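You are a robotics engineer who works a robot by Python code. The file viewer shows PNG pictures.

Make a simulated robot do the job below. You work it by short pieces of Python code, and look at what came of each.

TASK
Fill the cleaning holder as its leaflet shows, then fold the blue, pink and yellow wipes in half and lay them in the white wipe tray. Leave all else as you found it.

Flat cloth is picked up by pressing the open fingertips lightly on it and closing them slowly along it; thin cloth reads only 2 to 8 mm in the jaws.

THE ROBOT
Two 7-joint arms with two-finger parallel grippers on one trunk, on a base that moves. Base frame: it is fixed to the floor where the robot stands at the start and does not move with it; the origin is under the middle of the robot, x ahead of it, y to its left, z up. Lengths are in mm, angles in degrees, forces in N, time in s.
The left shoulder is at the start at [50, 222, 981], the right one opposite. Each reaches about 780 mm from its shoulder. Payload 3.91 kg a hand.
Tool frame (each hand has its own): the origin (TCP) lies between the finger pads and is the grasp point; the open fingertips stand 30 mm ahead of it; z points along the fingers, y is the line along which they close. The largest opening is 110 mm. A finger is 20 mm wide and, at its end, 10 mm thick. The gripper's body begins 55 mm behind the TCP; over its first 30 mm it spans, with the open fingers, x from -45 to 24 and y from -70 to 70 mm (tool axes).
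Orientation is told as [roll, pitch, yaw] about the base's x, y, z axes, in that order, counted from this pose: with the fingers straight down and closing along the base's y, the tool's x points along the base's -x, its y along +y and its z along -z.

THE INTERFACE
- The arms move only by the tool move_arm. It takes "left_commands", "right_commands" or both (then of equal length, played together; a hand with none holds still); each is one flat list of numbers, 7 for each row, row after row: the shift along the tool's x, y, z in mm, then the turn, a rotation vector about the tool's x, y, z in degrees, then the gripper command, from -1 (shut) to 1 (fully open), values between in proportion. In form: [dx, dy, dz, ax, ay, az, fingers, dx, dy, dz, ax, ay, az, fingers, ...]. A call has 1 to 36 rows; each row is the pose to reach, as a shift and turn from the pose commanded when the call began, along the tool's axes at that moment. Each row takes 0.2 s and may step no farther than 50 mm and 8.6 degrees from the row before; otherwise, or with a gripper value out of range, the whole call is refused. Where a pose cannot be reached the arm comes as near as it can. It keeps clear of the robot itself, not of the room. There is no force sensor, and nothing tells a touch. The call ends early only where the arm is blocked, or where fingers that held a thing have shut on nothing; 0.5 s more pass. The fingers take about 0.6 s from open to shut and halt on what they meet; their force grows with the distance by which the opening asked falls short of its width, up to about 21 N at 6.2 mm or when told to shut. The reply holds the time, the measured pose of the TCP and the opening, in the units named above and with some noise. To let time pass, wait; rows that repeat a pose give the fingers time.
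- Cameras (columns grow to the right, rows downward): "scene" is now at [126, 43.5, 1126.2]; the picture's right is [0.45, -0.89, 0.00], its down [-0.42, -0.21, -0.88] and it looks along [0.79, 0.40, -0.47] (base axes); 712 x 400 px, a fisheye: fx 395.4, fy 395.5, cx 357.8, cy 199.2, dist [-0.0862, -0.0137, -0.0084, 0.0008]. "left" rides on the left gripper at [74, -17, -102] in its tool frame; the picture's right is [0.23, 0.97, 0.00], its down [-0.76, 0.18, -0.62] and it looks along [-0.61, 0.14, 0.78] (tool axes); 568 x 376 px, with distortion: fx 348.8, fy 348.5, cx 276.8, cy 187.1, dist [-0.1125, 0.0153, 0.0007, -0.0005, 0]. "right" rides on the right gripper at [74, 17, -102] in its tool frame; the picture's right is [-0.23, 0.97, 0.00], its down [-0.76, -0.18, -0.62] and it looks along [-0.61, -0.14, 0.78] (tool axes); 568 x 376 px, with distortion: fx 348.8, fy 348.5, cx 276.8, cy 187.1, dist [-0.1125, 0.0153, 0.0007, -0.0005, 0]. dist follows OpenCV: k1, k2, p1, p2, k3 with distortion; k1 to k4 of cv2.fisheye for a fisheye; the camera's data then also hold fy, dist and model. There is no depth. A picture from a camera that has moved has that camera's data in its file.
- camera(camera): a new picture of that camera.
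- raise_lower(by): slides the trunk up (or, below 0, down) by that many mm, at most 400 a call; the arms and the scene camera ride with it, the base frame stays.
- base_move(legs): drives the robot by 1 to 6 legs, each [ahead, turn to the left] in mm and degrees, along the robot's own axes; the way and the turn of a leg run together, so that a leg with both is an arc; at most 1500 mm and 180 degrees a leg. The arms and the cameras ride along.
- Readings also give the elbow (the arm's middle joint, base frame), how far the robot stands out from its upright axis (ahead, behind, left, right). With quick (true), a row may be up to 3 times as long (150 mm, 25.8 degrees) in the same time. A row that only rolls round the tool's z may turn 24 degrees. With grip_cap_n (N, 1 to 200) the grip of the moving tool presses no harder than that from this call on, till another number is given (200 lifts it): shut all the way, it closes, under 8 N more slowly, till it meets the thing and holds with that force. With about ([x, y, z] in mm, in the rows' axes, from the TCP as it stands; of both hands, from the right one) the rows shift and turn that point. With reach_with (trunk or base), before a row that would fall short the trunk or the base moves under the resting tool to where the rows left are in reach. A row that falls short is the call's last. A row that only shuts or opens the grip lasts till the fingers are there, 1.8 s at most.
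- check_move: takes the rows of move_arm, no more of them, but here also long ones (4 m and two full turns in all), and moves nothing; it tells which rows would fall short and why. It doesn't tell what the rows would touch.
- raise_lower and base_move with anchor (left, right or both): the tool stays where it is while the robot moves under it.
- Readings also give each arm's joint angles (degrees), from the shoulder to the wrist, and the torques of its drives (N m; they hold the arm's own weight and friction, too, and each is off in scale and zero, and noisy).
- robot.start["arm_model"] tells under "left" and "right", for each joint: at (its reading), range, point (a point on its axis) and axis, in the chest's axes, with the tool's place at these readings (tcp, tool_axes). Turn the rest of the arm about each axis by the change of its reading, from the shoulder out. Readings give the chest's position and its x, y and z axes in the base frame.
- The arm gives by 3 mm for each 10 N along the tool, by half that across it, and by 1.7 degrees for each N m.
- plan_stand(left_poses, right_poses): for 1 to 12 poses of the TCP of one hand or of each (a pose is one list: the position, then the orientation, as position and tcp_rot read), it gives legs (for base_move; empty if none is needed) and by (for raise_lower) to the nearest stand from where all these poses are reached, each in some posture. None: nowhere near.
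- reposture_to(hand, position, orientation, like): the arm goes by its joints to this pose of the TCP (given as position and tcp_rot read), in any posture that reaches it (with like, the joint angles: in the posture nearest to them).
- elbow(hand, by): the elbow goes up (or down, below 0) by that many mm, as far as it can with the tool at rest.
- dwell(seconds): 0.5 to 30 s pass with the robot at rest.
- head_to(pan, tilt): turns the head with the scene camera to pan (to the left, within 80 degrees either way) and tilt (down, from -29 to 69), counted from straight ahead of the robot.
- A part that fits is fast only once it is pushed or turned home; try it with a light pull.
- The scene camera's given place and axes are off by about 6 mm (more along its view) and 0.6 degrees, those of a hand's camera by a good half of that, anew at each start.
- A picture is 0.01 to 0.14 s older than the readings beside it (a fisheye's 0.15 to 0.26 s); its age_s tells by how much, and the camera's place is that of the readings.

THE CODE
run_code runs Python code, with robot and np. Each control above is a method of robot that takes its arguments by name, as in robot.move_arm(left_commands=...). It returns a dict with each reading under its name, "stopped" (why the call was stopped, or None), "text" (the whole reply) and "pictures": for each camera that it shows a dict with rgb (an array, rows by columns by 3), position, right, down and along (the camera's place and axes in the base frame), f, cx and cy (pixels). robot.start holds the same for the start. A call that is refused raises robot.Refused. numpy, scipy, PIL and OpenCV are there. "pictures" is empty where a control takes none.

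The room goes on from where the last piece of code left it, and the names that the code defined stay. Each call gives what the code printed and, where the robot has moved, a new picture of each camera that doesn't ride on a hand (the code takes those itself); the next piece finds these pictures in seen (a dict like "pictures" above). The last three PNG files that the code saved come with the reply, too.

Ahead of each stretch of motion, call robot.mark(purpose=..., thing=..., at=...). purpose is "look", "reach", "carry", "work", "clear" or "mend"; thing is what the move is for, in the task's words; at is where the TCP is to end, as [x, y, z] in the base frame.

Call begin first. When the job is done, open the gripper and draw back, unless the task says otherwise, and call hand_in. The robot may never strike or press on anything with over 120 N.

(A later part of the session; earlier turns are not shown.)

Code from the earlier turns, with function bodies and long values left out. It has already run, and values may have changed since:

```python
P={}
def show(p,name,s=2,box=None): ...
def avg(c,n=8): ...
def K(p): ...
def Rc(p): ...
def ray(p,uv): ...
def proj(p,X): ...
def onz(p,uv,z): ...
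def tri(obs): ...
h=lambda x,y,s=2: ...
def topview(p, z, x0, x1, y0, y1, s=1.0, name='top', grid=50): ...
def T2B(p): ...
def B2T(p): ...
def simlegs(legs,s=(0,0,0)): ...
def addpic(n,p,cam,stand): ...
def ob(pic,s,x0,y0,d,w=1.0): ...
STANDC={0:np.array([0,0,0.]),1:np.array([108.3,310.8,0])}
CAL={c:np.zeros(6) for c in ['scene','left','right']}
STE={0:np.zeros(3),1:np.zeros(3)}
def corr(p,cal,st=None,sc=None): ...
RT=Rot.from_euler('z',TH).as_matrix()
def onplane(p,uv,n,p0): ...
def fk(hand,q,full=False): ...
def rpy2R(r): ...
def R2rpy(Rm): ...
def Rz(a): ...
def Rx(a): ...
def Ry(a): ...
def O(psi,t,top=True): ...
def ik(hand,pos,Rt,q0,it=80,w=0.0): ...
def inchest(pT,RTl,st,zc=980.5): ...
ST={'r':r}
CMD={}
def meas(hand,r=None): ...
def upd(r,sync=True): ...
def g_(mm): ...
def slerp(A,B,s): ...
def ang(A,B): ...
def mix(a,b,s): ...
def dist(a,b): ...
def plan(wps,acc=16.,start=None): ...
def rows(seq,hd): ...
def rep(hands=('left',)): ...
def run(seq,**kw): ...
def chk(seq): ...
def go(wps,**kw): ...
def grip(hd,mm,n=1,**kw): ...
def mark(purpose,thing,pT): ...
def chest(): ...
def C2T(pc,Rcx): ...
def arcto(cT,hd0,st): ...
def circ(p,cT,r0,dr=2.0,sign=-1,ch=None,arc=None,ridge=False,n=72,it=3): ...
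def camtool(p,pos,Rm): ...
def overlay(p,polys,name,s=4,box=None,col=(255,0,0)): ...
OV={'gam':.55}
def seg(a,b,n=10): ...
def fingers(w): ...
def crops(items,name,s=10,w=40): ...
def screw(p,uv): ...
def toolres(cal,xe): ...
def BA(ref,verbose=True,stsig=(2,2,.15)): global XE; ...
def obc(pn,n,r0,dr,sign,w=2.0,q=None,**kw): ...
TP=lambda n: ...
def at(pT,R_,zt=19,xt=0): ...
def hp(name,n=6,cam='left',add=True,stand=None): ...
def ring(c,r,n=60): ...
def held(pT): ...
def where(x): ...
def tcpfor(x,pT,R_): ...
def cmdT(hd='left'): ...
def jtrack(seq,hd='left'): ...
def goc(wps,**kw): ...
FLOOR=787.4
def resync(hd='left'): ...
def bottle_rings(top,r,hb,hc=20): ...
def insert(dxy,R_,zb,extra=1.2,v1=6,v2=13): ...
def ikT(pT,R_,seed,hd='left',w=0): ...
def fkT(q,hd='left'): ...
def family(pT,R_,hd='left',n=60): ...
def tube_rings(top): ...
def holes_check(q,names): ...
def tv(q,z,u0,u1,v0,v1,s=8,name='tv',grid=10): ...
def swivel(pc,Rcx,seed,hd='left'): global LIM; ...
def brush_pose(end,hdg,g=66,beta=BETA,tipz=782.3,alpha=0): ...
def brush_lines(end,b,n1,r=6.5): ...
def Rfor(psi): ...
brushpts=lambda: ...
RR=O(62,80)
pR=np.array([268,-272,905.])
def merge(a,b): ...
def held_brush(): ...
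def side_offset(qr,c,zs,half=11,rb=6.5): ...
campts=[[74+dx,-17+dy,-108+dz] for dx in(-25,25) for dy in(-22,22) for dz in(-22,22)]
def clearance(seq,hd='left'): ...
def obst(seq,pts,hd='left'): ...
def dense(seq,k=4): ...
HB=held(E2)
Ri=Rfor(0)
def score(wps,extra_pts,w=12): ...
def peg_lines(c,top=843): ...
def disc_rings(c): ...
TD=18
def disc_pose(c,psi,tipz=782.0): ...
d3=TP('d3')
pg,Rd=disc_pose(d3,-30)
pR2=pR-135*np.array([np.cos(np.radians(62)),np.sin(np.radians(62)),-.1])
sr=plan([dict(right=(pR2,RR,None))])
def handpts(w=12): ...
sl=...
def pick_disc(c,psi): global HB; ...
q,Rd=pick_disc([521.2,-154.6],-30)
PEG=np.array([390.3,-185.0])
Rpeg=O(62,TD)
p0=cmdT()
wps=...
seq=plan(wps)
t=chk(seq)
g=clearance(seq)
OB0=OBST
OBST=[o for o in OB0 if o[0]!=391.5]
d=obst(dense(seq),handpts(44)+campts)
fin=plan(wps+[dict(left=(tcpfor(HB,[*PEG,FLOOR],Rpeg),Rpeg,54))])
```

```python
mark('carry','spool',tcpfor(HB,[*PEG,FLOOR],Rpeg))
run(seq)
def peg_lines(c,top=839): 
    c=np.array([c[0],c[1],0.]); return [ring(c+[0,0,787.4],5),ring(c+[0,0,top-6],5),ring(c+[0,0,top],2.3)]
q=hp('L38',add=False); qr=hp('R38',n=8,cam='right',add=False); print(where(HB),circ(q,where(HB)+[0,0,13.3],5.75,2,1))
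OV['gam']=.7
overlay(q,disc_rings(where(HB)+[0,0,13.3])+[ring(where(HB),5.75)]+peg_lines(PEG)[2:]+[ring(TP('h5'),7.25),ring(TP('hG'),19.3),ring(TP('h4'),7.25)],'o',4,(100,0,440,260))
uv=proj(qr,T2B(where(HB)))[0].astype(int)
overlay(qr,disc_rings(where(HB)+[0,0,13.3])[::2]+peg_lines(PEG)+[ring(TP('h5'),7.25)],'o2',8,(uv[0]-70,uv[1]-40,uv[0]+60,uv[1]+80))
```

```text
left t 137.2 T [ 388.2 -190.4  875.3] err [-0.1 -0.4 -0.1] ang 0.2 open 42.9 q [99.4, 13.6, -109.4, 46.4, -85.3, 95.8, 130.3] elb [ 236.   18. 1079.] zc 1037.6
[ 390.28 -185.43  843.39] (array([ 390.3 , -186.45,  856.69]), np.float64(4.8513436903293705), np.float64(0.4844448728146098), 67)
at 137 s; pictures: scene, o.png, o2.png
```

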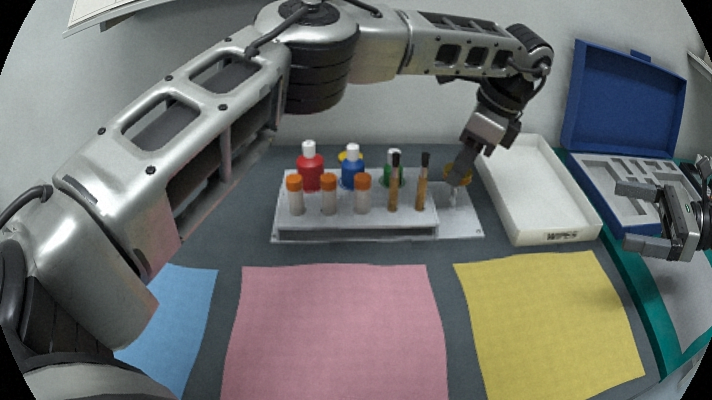

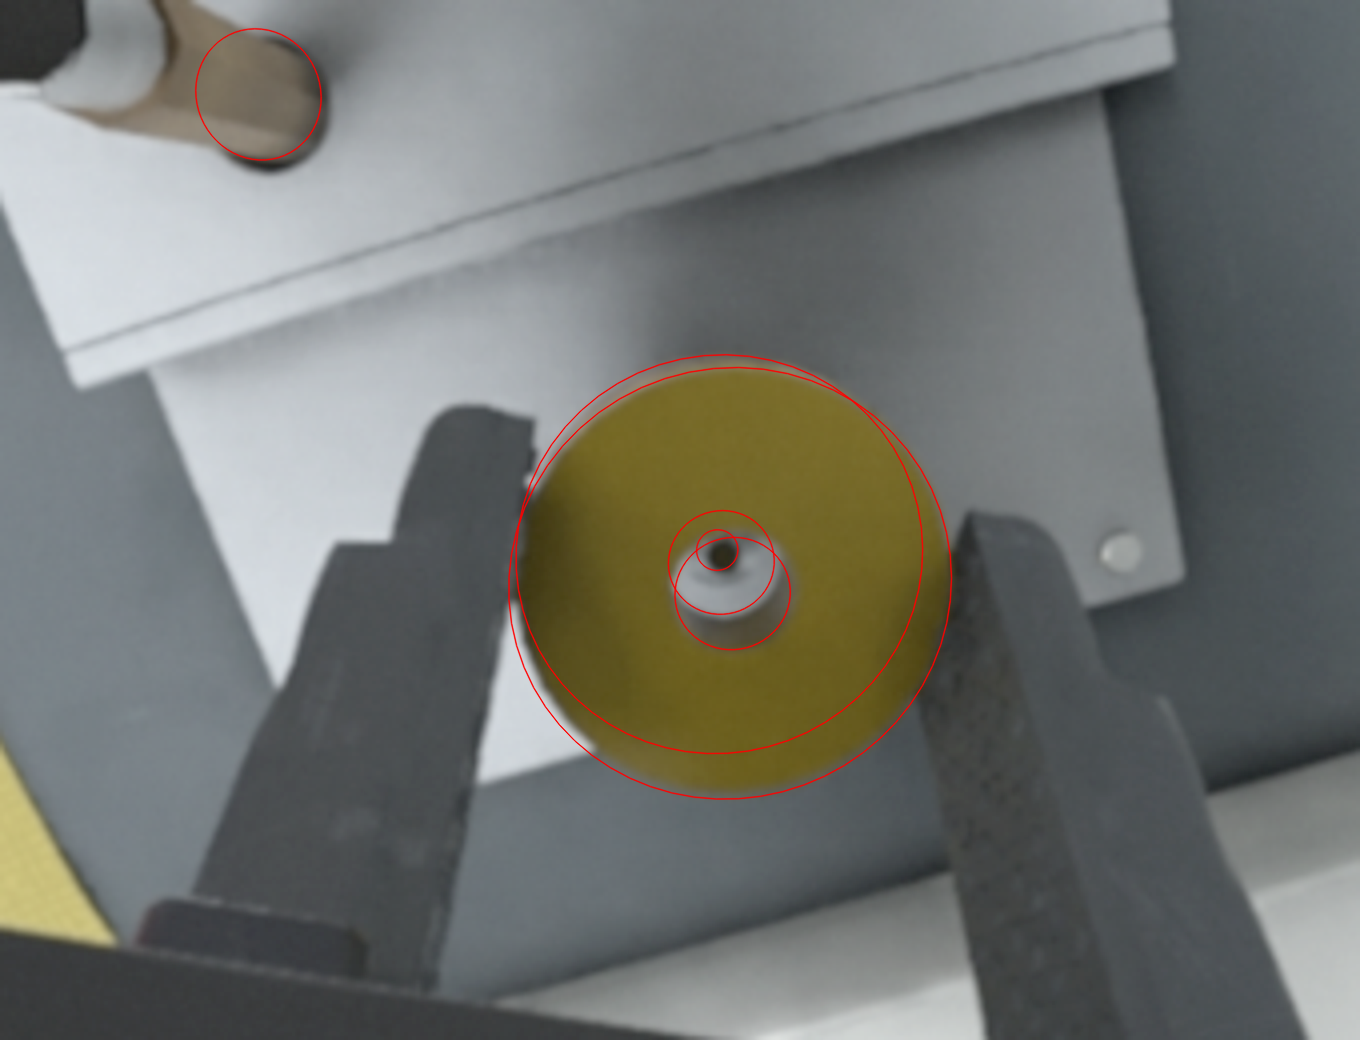

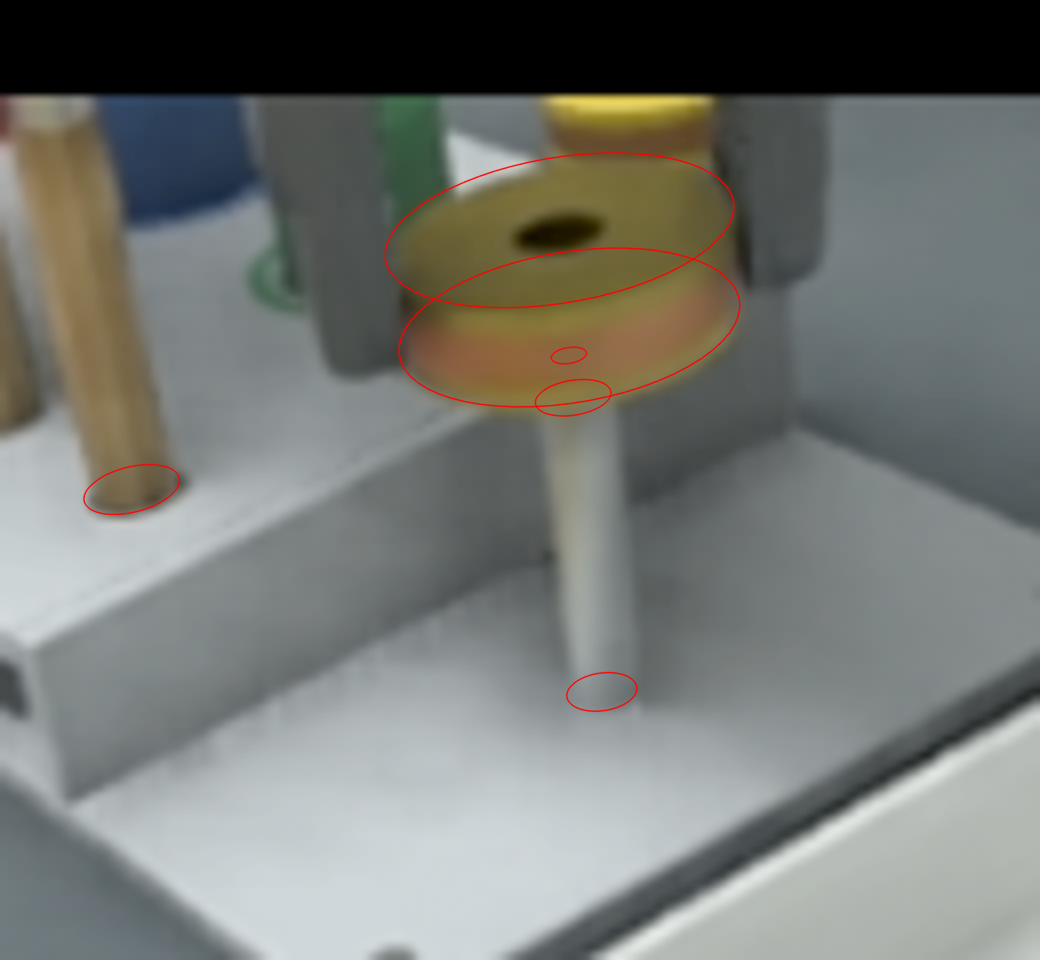

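```python
insert([.35,-.1],Rpeg,FLOOR,extra=.3,v1=5,v2=12)
q=hp('L39',add=False); PEG=np.array([390.7,-185.6])
overlay(q,disc_rings(where(HB)+[0,0,13.3])+peg_lines(PEG)[1:],'o',4,(170,60,400,260))
qr=hp('R39',cam='right',add=False); overlay(qr,[],'o2',8,(uv[0]-70,uv[1]-20,uv[0]+60,uv[1]+80))
```

```text
left t 139.0 T [ 388.2 -190.2  819.7] err [-0.4 -0.1  0.6] ang 0.27 open 42.9 q [93.9, 13.3, -110.5, 45.9, -87.1, 90.5, 131.6] elb [ 237.   15. 1051.] zc 1037.6
bottom [ 390.35 -185.19  787.8 ]
at 139 s; pictures: scene, o.png, o2.png
```

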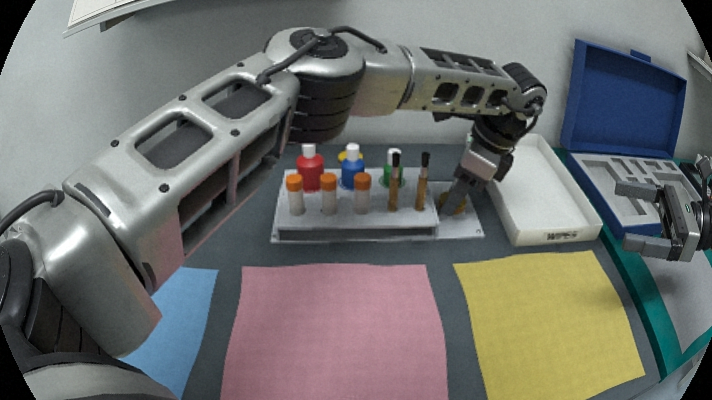

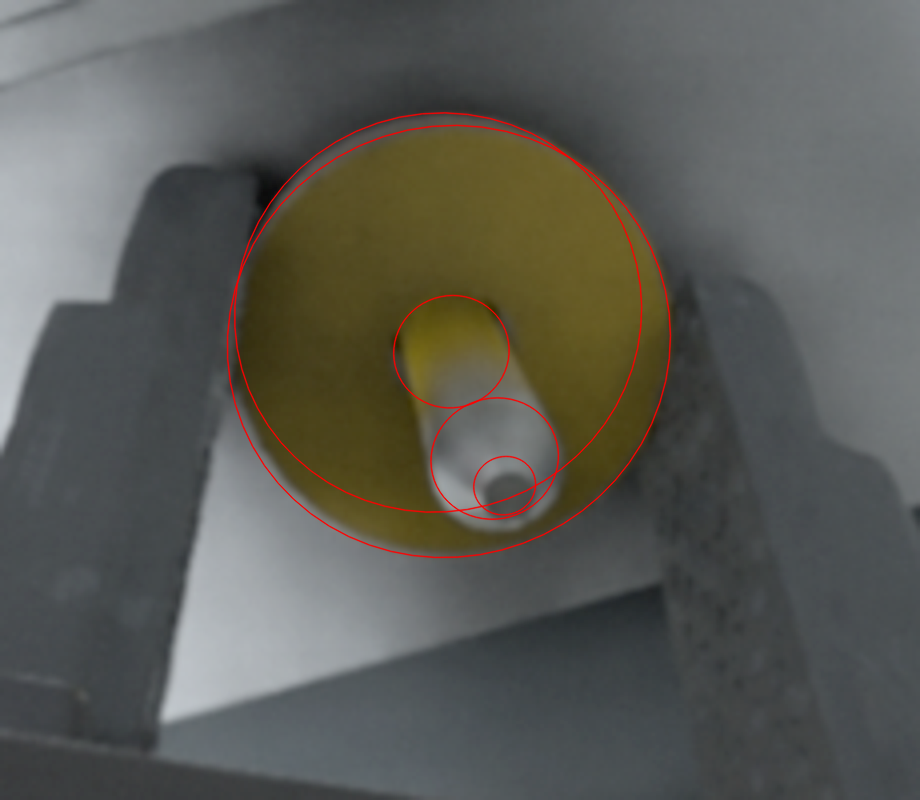

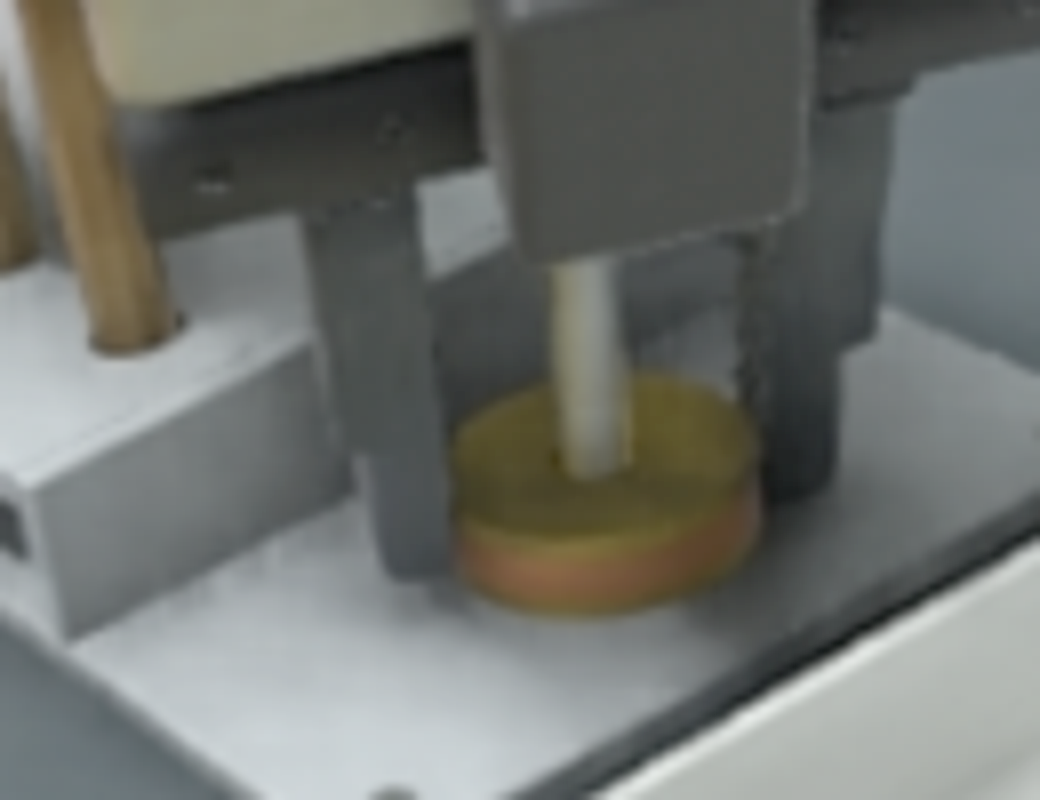

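```python
d2=np.array([531.8,-26.8,794.9]); pg,Rd=disc_pose(d2,10)
mark('clear','spool',cmdT()+[0,0,62])
grip('left',52)
mark('reach','spool',pg)
wps=[dict(left=(cmdT()+[0,0,68],Rpeg,52),b=12),dict(left=(np.array([495,-175,886.]),O(35,TD),58),b=50),dict(left=(pg+[0,-25,52],Rd,62),b=18),dict(left=(pg+[0,0,30],Rd,62))]
seq=plan(wps); t=chk(seq); g=clearance(seq); d=obst(dense(seq),handpts(56)+campts); d=min(d,obst(plan(wps+[dict(left=(pg,Rd,56))])[-3:],handpts(60)+campts))
if 'every row' in t and g>8 and d>12:
    run(seq)
    q=hp('L40',add=False); c=circ(q,d2,5.75,2.5,1); print(d2,c)
    overlay(q,disc_rings(c[0]),'o',3,(100,30,460,300))
```

```text
left t 139.5 T [ 388.1 -190.2  819.5] err [-0.5 -0.1  0.4] ang 0.27 open 52.1 q [93.9, 13.3, -110.5, 45.9, -87.2, 90.5, 131.6] elb [ 237.   15. 1051.] zc 1037.6
14 rows: every row is in reach
gaps {'wrist': 33, 'flange': 77, 'cam': 24, 'bodyA': 85, 'bodyB': 95}
nearest (19.9, 52, (422, 37.4)) zmin 811
nearest (13.1, 2, (422, 37.4)) zmin 782
left t 142.7 T [526.5 -27.6 843.5] err [-0.3  0.1 -0.1] ang 0.28 open 61.1 q [98.4, 44.2, -110.1, 58.9, -94.0, 72.7, 64.7] elb [ 272.  171. 1064.] zc 1037.6
[531.8 -26.8 794.9] (array([532.37, -27.74, 794.9 ]), np.float64(5.8420102651673815), np.float64(0.003990217009436581), 72)
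at 143 s; pictures: scene, o.png
```

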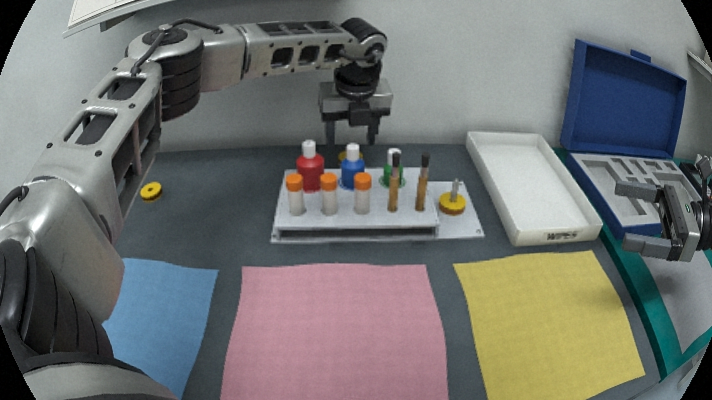

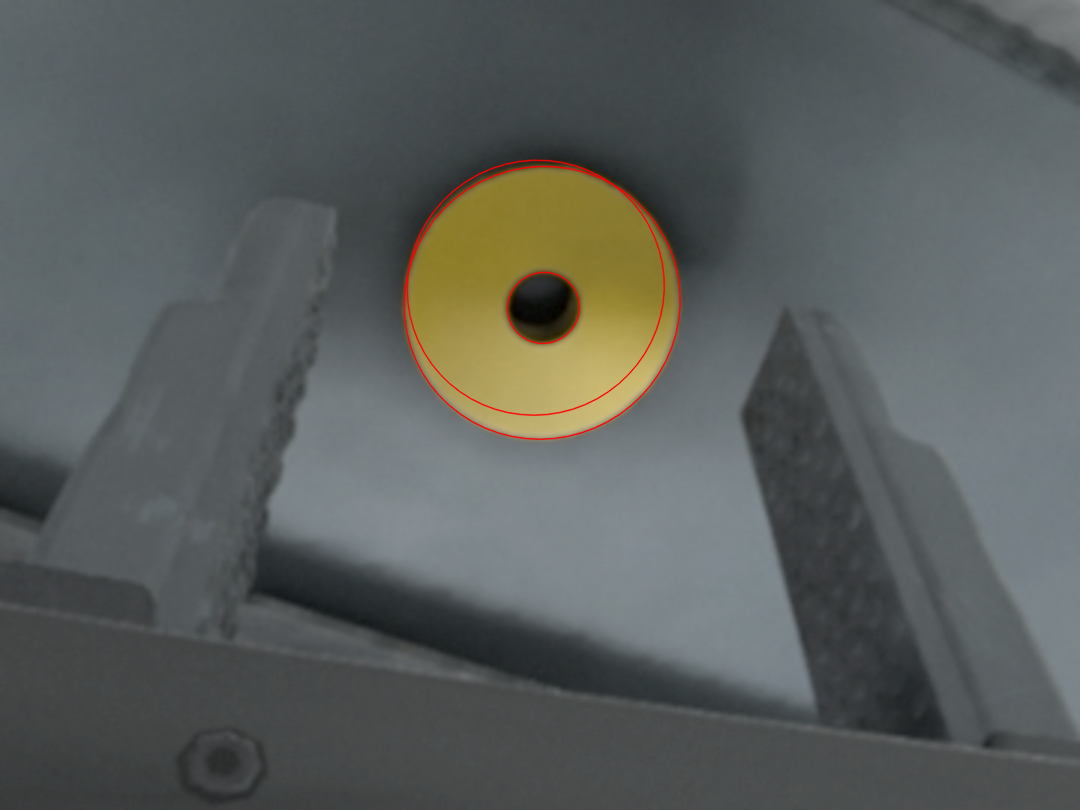

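```python
q,Rd=pick_disc([532.4,-28.1],10)
p0=cmdT(); mark('carry','spool',tcpfor(HB,[*PEG,FLOOR+13.3],Rpeg))
wps=[dict(left=(p0+[0,-12,48],Rd,None),b=22),dict(left=(np.array([495,-180,886.]),O(35,TD),None),b=50),dict(left=(tcpfor(HB,[*PEG,854],Rpeg),Rpeg,None),b=4),dict(left=(tcpfor(HB,[*PEG,845],Rpeg),Rpeg,None),v=10)]
seq=plan(wps); t=chk(seq); g=clearance(seq); d=obst(dense(seq),handpts(44)+campts)
def over_peg(nm):
    q=hp(nm,add=False); print(where(HB))
    overlay(q,disc_rings(where(HB)+[0,0,13.3])+[ring(where(HB),5.75)]+peg_lines(PEG,840)[2:],'o',8,(220,85,345,205))
if 'every row' in t and g>8 and d>12:
    run(seq); over_peg('L41')
```

```text
left t 143.7 T [527.5 -29.  814.1] err [-0.1  0.   0.4] ang 0.2 open 56.1 q [95.0, 43.4, -110.2, 57.5, -94.6, 69.4, 65.0] elb [ 273.  165. 1051.] zc 1037.6
left t 144.6 T [527.5 -29.  813.8] err [-0.1  0.   0.1] ang 0.32 open 41.9 q [95.0, 43.4, -110.2, 57.6, -94.6, 69.4, 65.0] elb [ 273.  165. 1050.] zc 1037.5
bore (array([532.12, -27.67, 794.9 ]), np.float64(5.870973873448327), np.float64(0.003653438832384559), 72)
HB [-5.55 -0.56 32.08]
12 rows: every row is in reach
gaps {'wrist': 38, 'flange': 78, 'cam': 23, 'bodyA': 84, 'bodyB': 94}
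nearest (17.3, 0, (422, 37.4)) zmin 805
left t 147.4 T [ 388.4 -190.   877.5] err [-0.7 -0.   0.3] ang 0.32 open 41.9 q [100.0, 13.5, -110.3, 46.4, -84.6, 95.7, 130.0] elb [ 236.   18. 1082.] zc 1037.5
[ 390.16 -185.55  845.29]
at 147 s; pictures: scene, o.png
```

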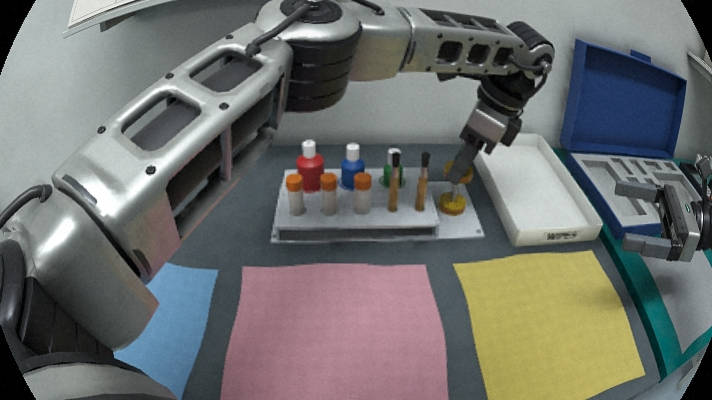

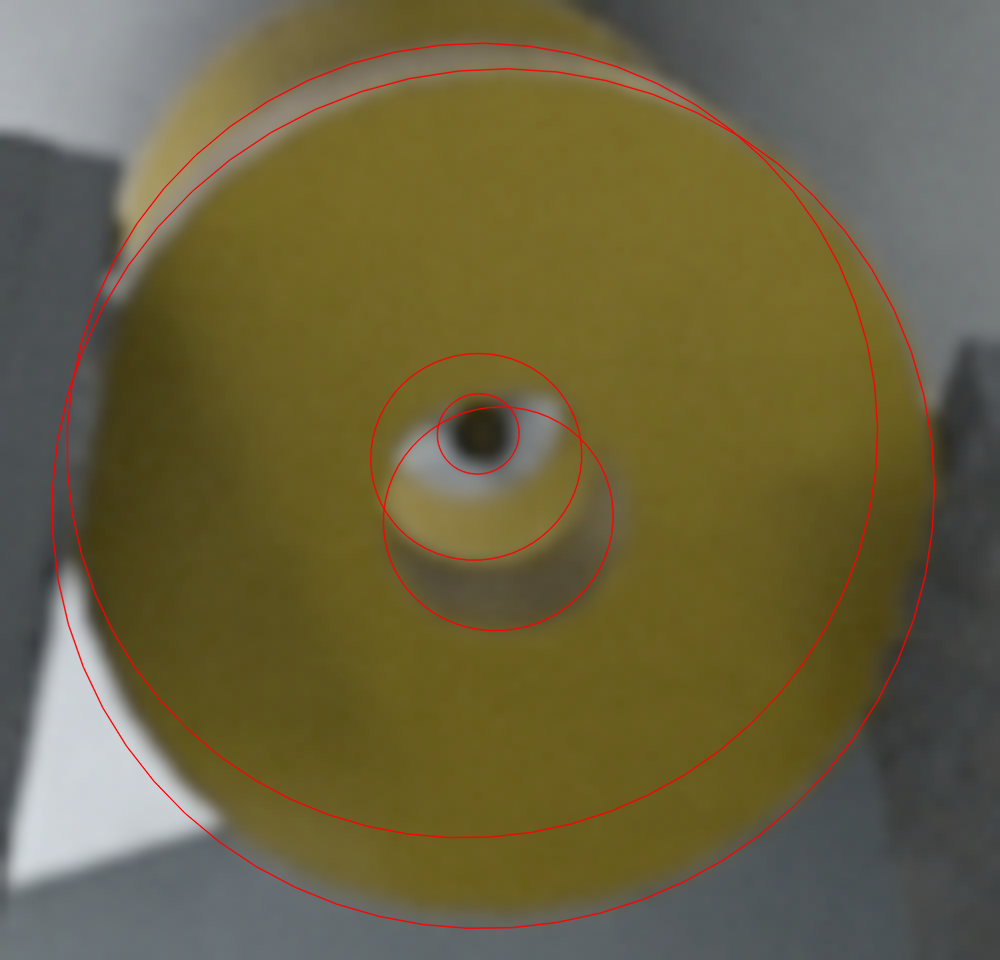

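```python
insert([.3,0],Rpeg,801.0,extra=.8,v1=6,v2=12)
qr=hp('R42',cam='right',add=False); overlay(qr,[],'o2',8,(uv[0]-70,uv[1]-20,uv[0]+60,uv[1]+80))
d1=np.array([444.1,342.3,794.9]); pg,Rd=disc_pose(d1,15)
mark('clear','spool',cmdT()+[0,0,55])
grip('left',52)
mark('reach','spool',pg)
wps=[dict(left=(cmdT()+[0,0,60],Rpeg,52),b=14),dict(left=(np.array([285,-165,915.]),O(50,TD),52),b=40),dict(left=(np.array([285,70,905.]),O(25,TD),56),b=70),dict(left=(pg+[-10,-25,50],Rd,62),b=18),dict(left=(pg+[0,0,30],Rd,62))]
seq=plan(wps); t=chk(seq); g=clearance(seq); d=obst(dense(seq),handpts(56)+campts)
for q_,e in jtrack(seq)[::3]: print(q_.round(0),round(e,1))
if 'every row' in t and g>8 and d>12:
    run(seq)
    q=hp('L43',add=False); c=circ(q,d1,5.75,2.5,1); print(d1,c)
    overlay(q,disc_rings(c[0]),'o',3,(100,30,460,300))
```

```text
left t 148.7 T [ 389.5 -190.3  832.9] err [ 0.2 -0.3  0.8] ang 0.28 open 41.9 q [95.4, 13.0, -111.2, 45.4, -85.9, 91.6, 131.1] elb [ 236.   13. 1058.] zc 1037.6
bottom [ 391.29 -185.84  800.69]
left t 149.3 T [ 389.4 -190.3  832.8] err [ 0.1 -0.3  0.7] ang 0.31 open 51.8 q [95.5, 13.0, -111.2, 45.4, -85.9, 91.6, 131.1] elb [ 236.   13. 1058.] zc 1037.5
21 rows: every row is in reach
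gaps {'wrist': 46, 'flange': 88, 'cam': 87, 'bodyA': 140, 'bodyB': 131}
nearest (10.6, 45, (354, 52.6)) zmin 812
[  97.   13. -111.   46.  -85.   93.  131.] 0.0
[ 104.   18. -109.   58.  -84.   97.  134.] 0.0
[ 111.   32. -108.   94.  -84.   97.  143.] 0.0
[ 117.   58. -111.  120.  -91.   97.  129.] 0.0
[ 122.   88. -114.  128. -102.   99.   99.] 0.0
[ 123.  104. -112.  114. -110.   94.   65.] 0.0
[ 122.  107. -112.   96. -110.   87.   43.] 0.0
at 149 s; pictures: scene, o2.png
```

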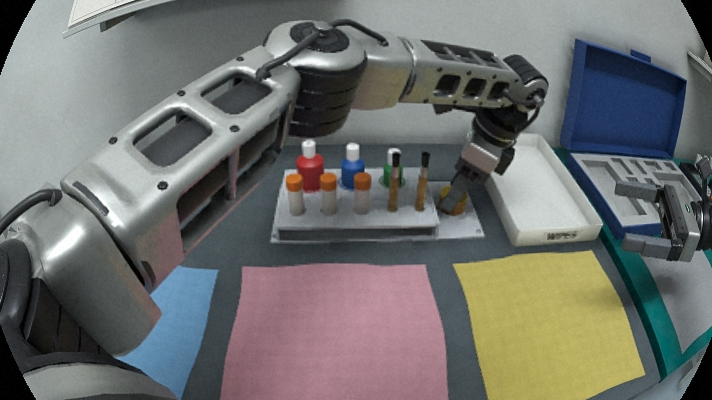

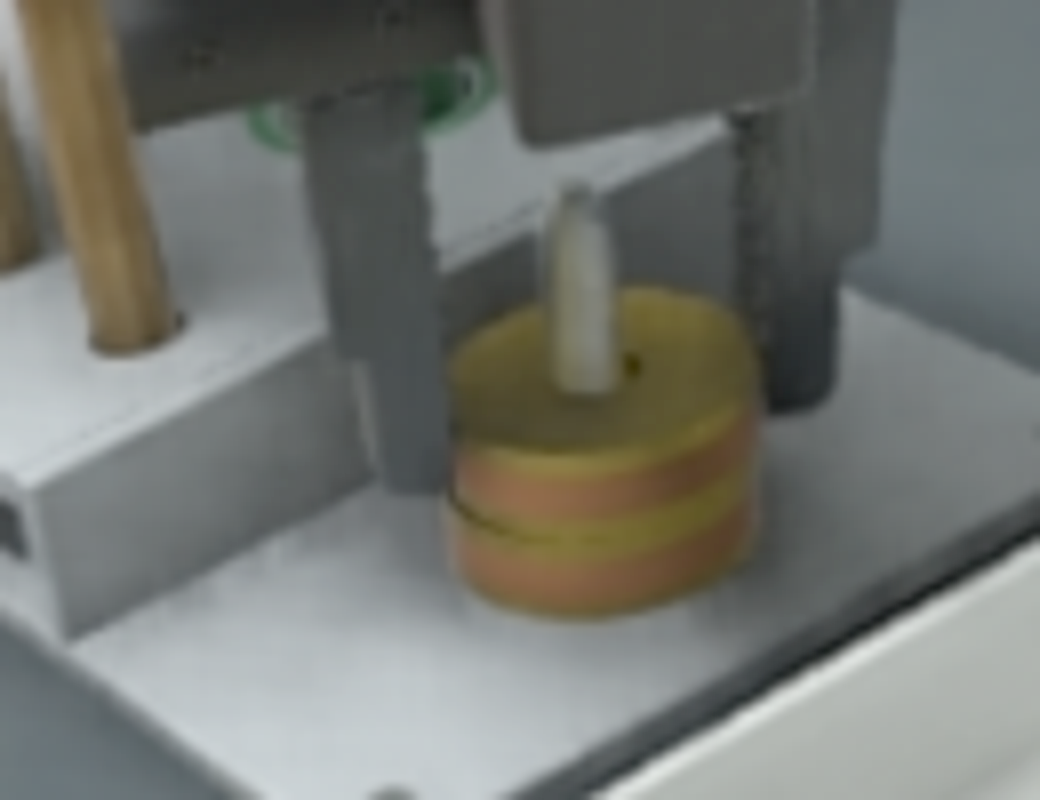

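```python
wps=[dict(left=(cmdT()+[0,0,60],Rpeg,52),b=14),dict(left=(np.array([280,-170,918.]),O(50,TD),52),b=40),dict(left=(np.array([285,110,912.]),O(25,TD),56),b=70),dict(left=(pg+[-10,-25,50],Rd,62),b=18),dict(left=(pg+[0,0,30],Rd,62))]
seq=plan(wps); t=chk(seq); g=clearance(seq); d=obst(dense(seq),handpts(56)+campts)
if 'every row' in t and g>8 and d>12:
    run(seq)
    q=hp('L43',add=False); c=circ(q,d1,5.75,2.5,1); print(d1,c)
    overlay(q,disc_rings(c[0]),'o',3,(100,30,460,300))
```

```text
21 rows: every row is in reach
gaps {'wrist': 46, 'flange': 88, 'cam': 83, 'bodyA': 138, 'bodyB': 131}
nearest (20.9, 10, (354.2, -123.3)) zmin 812
left t 153.9 T [439.5 341.2 843. ] err [ 0.3  0.2 -0.6] ang 0.14 open 60.1 q [119.7, 106.8, -112.8, 90.4, -109.4, 81.6, 38.2] elb [110. 420. 997.] zc 1038.0
[444.1 342.3 794.9] (array([445.05, 342.44, 794.9 ]), np.float64(5.821737435052986), np.float64(0.00890460079080091), 72)
at 154 s; pictures: scene, o.png
```

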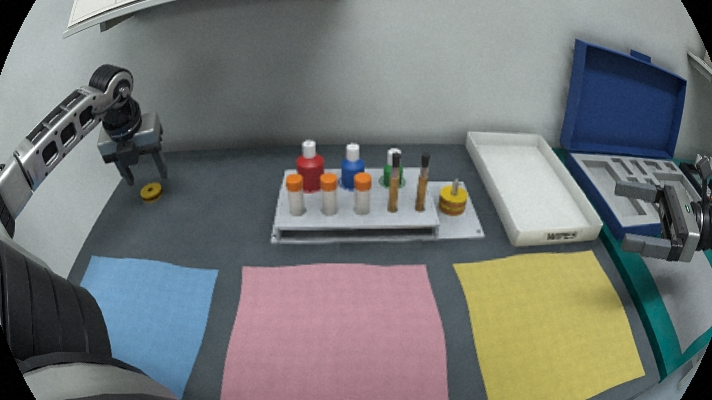

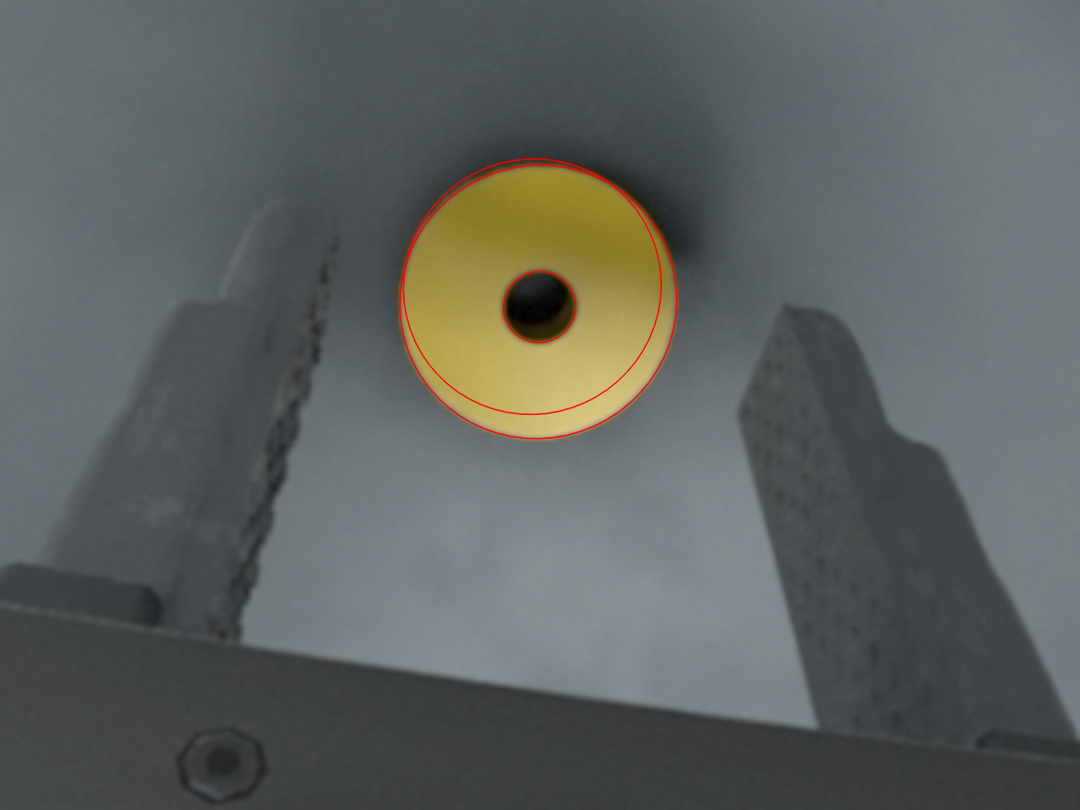

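```python
q,Rd=pick_disc([445.1,342.0],15)
p0=cmdT(); mark('carry','spool',tcpfor(HB,[*PEG,814],Rpeg))
wps=[dict(left=(p0+[-6,-10,55],Rd,None),b=25),dict(left=(np.array([285,110,912.]),O(25,TD),None),b=70),dict(left=(np.array([285,-180,912.]),O(55,TD),None),b=45),dict(left=(tcpfor(HB,[*PEG,858],Rpeg),Rpeg,None),b=6),dict(left=(tcpfor(HB,[*PEG,845],Rpeg),Rpeg,None),v=10)]
seq=plan(wps); t=chk(seq); g=clearance(seq)
a_=np.linspace(0,2*np.pi,12); dp=[HB+Rpeg.T@np.array([22.5*np.cos(x),22.5*np.sin(x),0]) for x in a_]
d=obst(dense(seq),handpts(44)+campts+dp)
if 'every row' in t and g>8 and d>12:
    run(seq); over_peg('L44')
```

```text
left t 154.9 T [440.2 340.3 814.4] err [ 0.2 -0.3  0.3] ang 0.2 open 56.8 q [117.5, 106.6, -116.8, 89.8, -109.1, 75.6, 39.6] elb [110. 420. 999.] zc 1038.0
left t 155.8 T [440.1 340.4 814.2] err [ 0.1 -0.2  0.1] ang 0.2 open 42.9 q [117.5, 106.6, -116.8, 89.8, -109.1, 75.6, 39.6] elb [110. 420. 999.] zc 1038.0
bore (array([445.01, 342.25, 794.9 ]), np.float64(5.8934654545351535), np.float64(0.00533647323785047), 72)
HB [-5.2  -0.55 32.61]
21 rows: every row is in reach
gaps {'wrist': 40, 'flange': 80, 'cam': 79, 'bodyA': 134, 'bodyB': 123}
nearest (24.5, 54, (354.2, -123.3)) zmin 804
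left t 160.5 T [ 388.5 -190.7  877.6] err [-0.2 -0.3 -0. ] ang 0.26 open 42.9 q [99.4, 13.3, -109.2, 45.5, -85.1, 96.2, 129.8] elb [ 236.   17. 1079.] zc 1037.5
[ 390.35 -185.99  844.97]
at 160 s; pictures: scene, o.png
```

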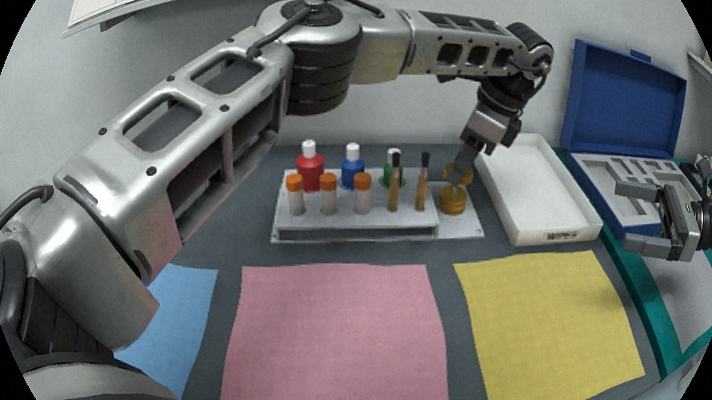

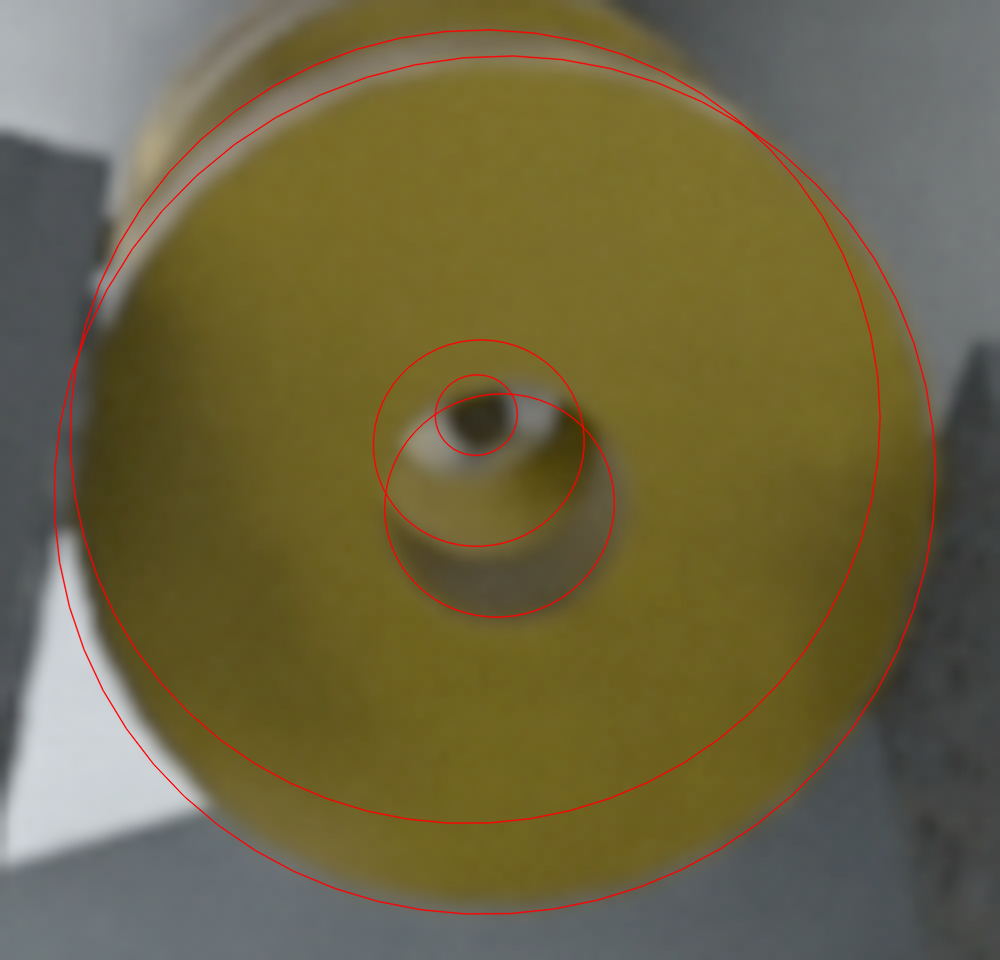

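```python
insert([.1,.4],Rpeg,813.8,extra=.8,v1=6,v2=10)
mark('clear','spool',[290,-170,915])
grip('left',52)
go([dict(left=(cmdT()+[0,0,50],Rpeg,52),b=14),dict(left=(np.array([285,-175,918.]),O(55,TD),52))])
qr=hp('R45',cam='right',add=False); show(qr,'o2',5,(150,0,430,160))
s=hp('s45',cam='scene',add=False)
tv(corr(P['s3'],CAL['scene'],STE[1],STANDC[1]),782,-10,620,-480,470,1.5,'tv1',50)
```

```text
left t 161.8 T [ 388.9 -190.3  846.2] err [ 0.  -0.3  0.5] ang 0.19 open 42.9 q [96.4, 13.4, -109.8, 45.7, -86.1, 93.2, 130.7] elb [ 237.   15. 1064.] zc 1037.5
bottom [ 390.76 -185.5   813.57]
left t 162.4 T [ 388.9 -190.3  846.1] err [ 0.  -0.3  0.4] ang 0.19 open 52.1 q [96.4, 13.4, -109.8, 45.7, -86.1, 93.2, 130.7] elb [ 238.   16. 1064.] zc 1037.4
left t 164.2 T [ 284.2 -174.3  918.2] err [-0.8  0.7  0.2] ang 0.51 open 52.1 q [109.0, 22.3, -107.0, 81.1, -81.0, 98.8, 148.1] elb [ 246.   65. 1124.] zc 1037.8
at 164 s; pictures: scene, o2.png, tv1.png
```

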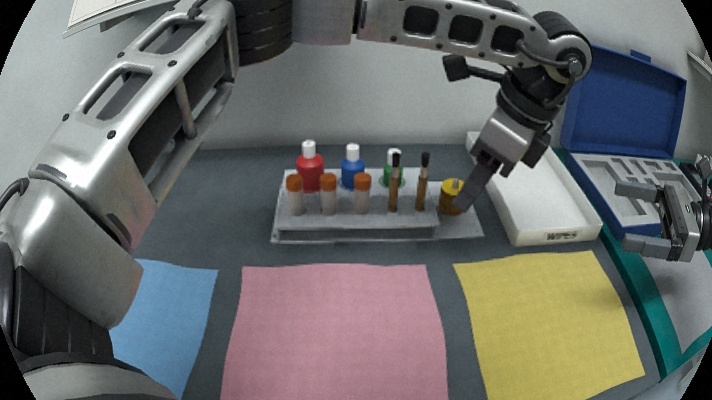

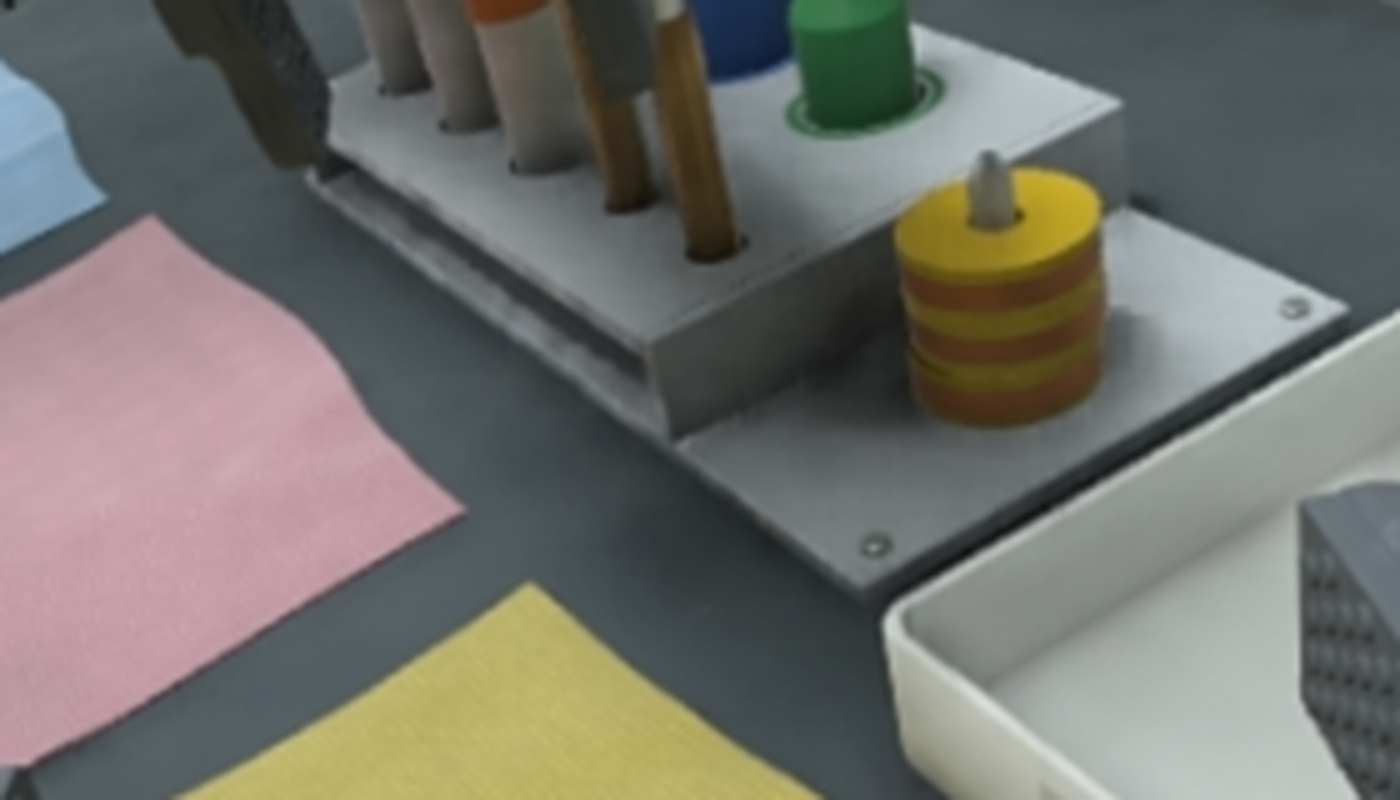

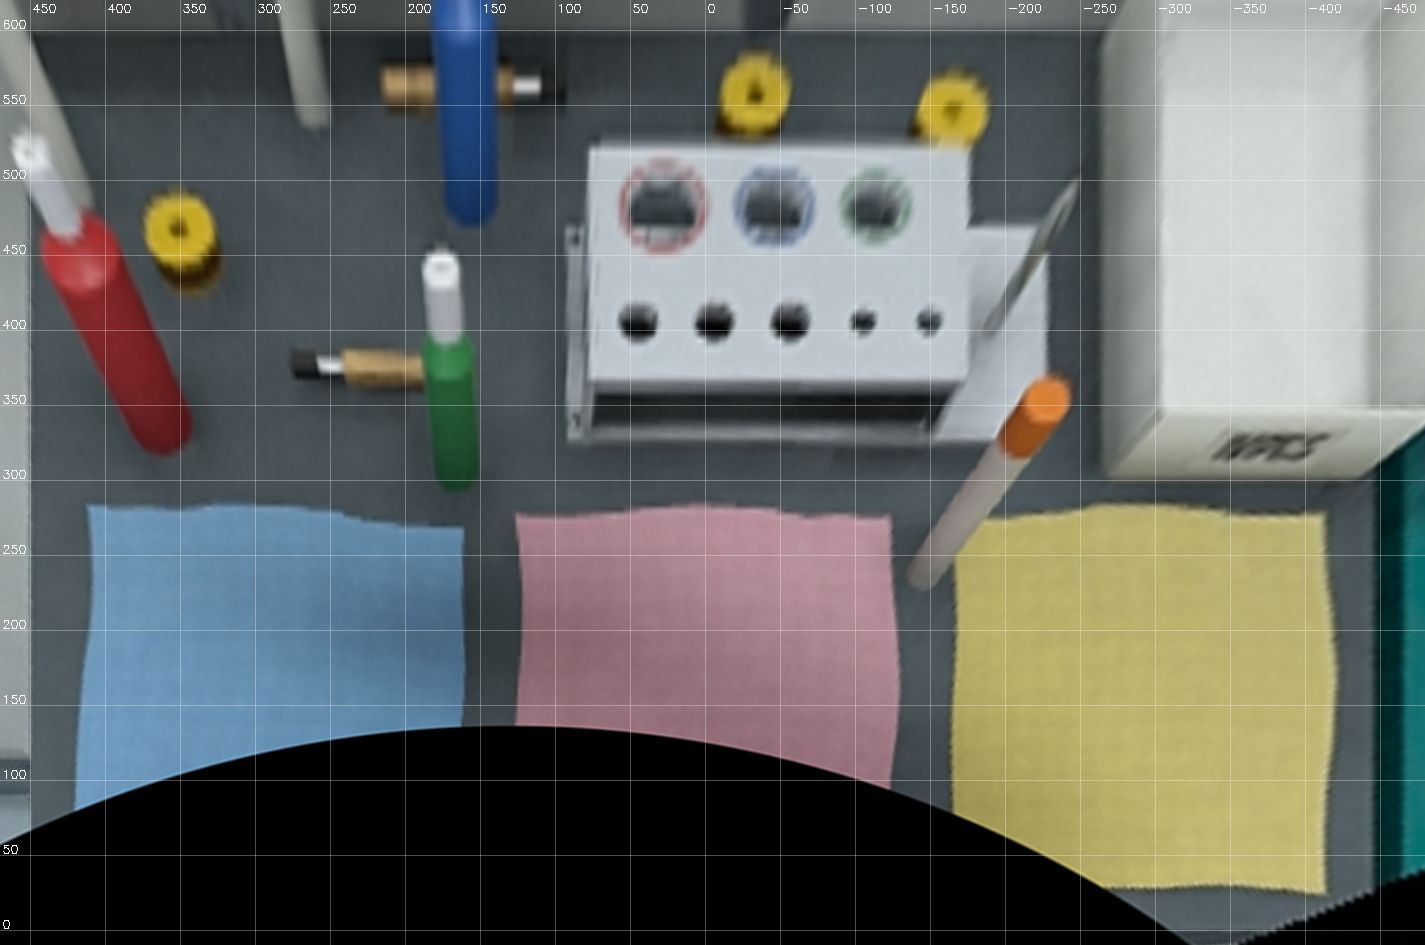

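```python
mark('look','wipes and the room for the base',cmdT())
r=robot.head_to(pan=5,tilt=66); ST['r']=r
s=hp('s46',cam='scene',add=False); show(s,'o',2)
qL3=corr(P['L3'],CAL['left'],STE[1],STANDC[1]); OV['gam']=.6; overlay(qL3,[],'o1',8,(205,210,375,285))
c1=np.array([108.3,310.8,0]); M1=Rz(9.08)
for nm,uv,z in [('wheel top',(487,459),150),('wheel top',(487,459),100),('wheel front',(513,490),80),('cyl',(590,497),200),('cyl',(590,497),300),('plate',(575,466),150),('plate',(575,466),250)]:
    print(nm,z,((onz(qL3,h(*uv),z)-c1)@M1).round(0))
```

```text
wheel top 150 [ 55. 217. 150.]
wheel top 100 [ 38. 207. 100.]
wheel front 80 [  7. 141.  80.]
cyl 200 [ 93.  72. 200.]
cyl 300 [123. 109. 300.]
plate 150 [109.  99. 150.]
plate 250 [136. 132. 250.]
at 166 s; pictures: scene, o.png, o1.png
```

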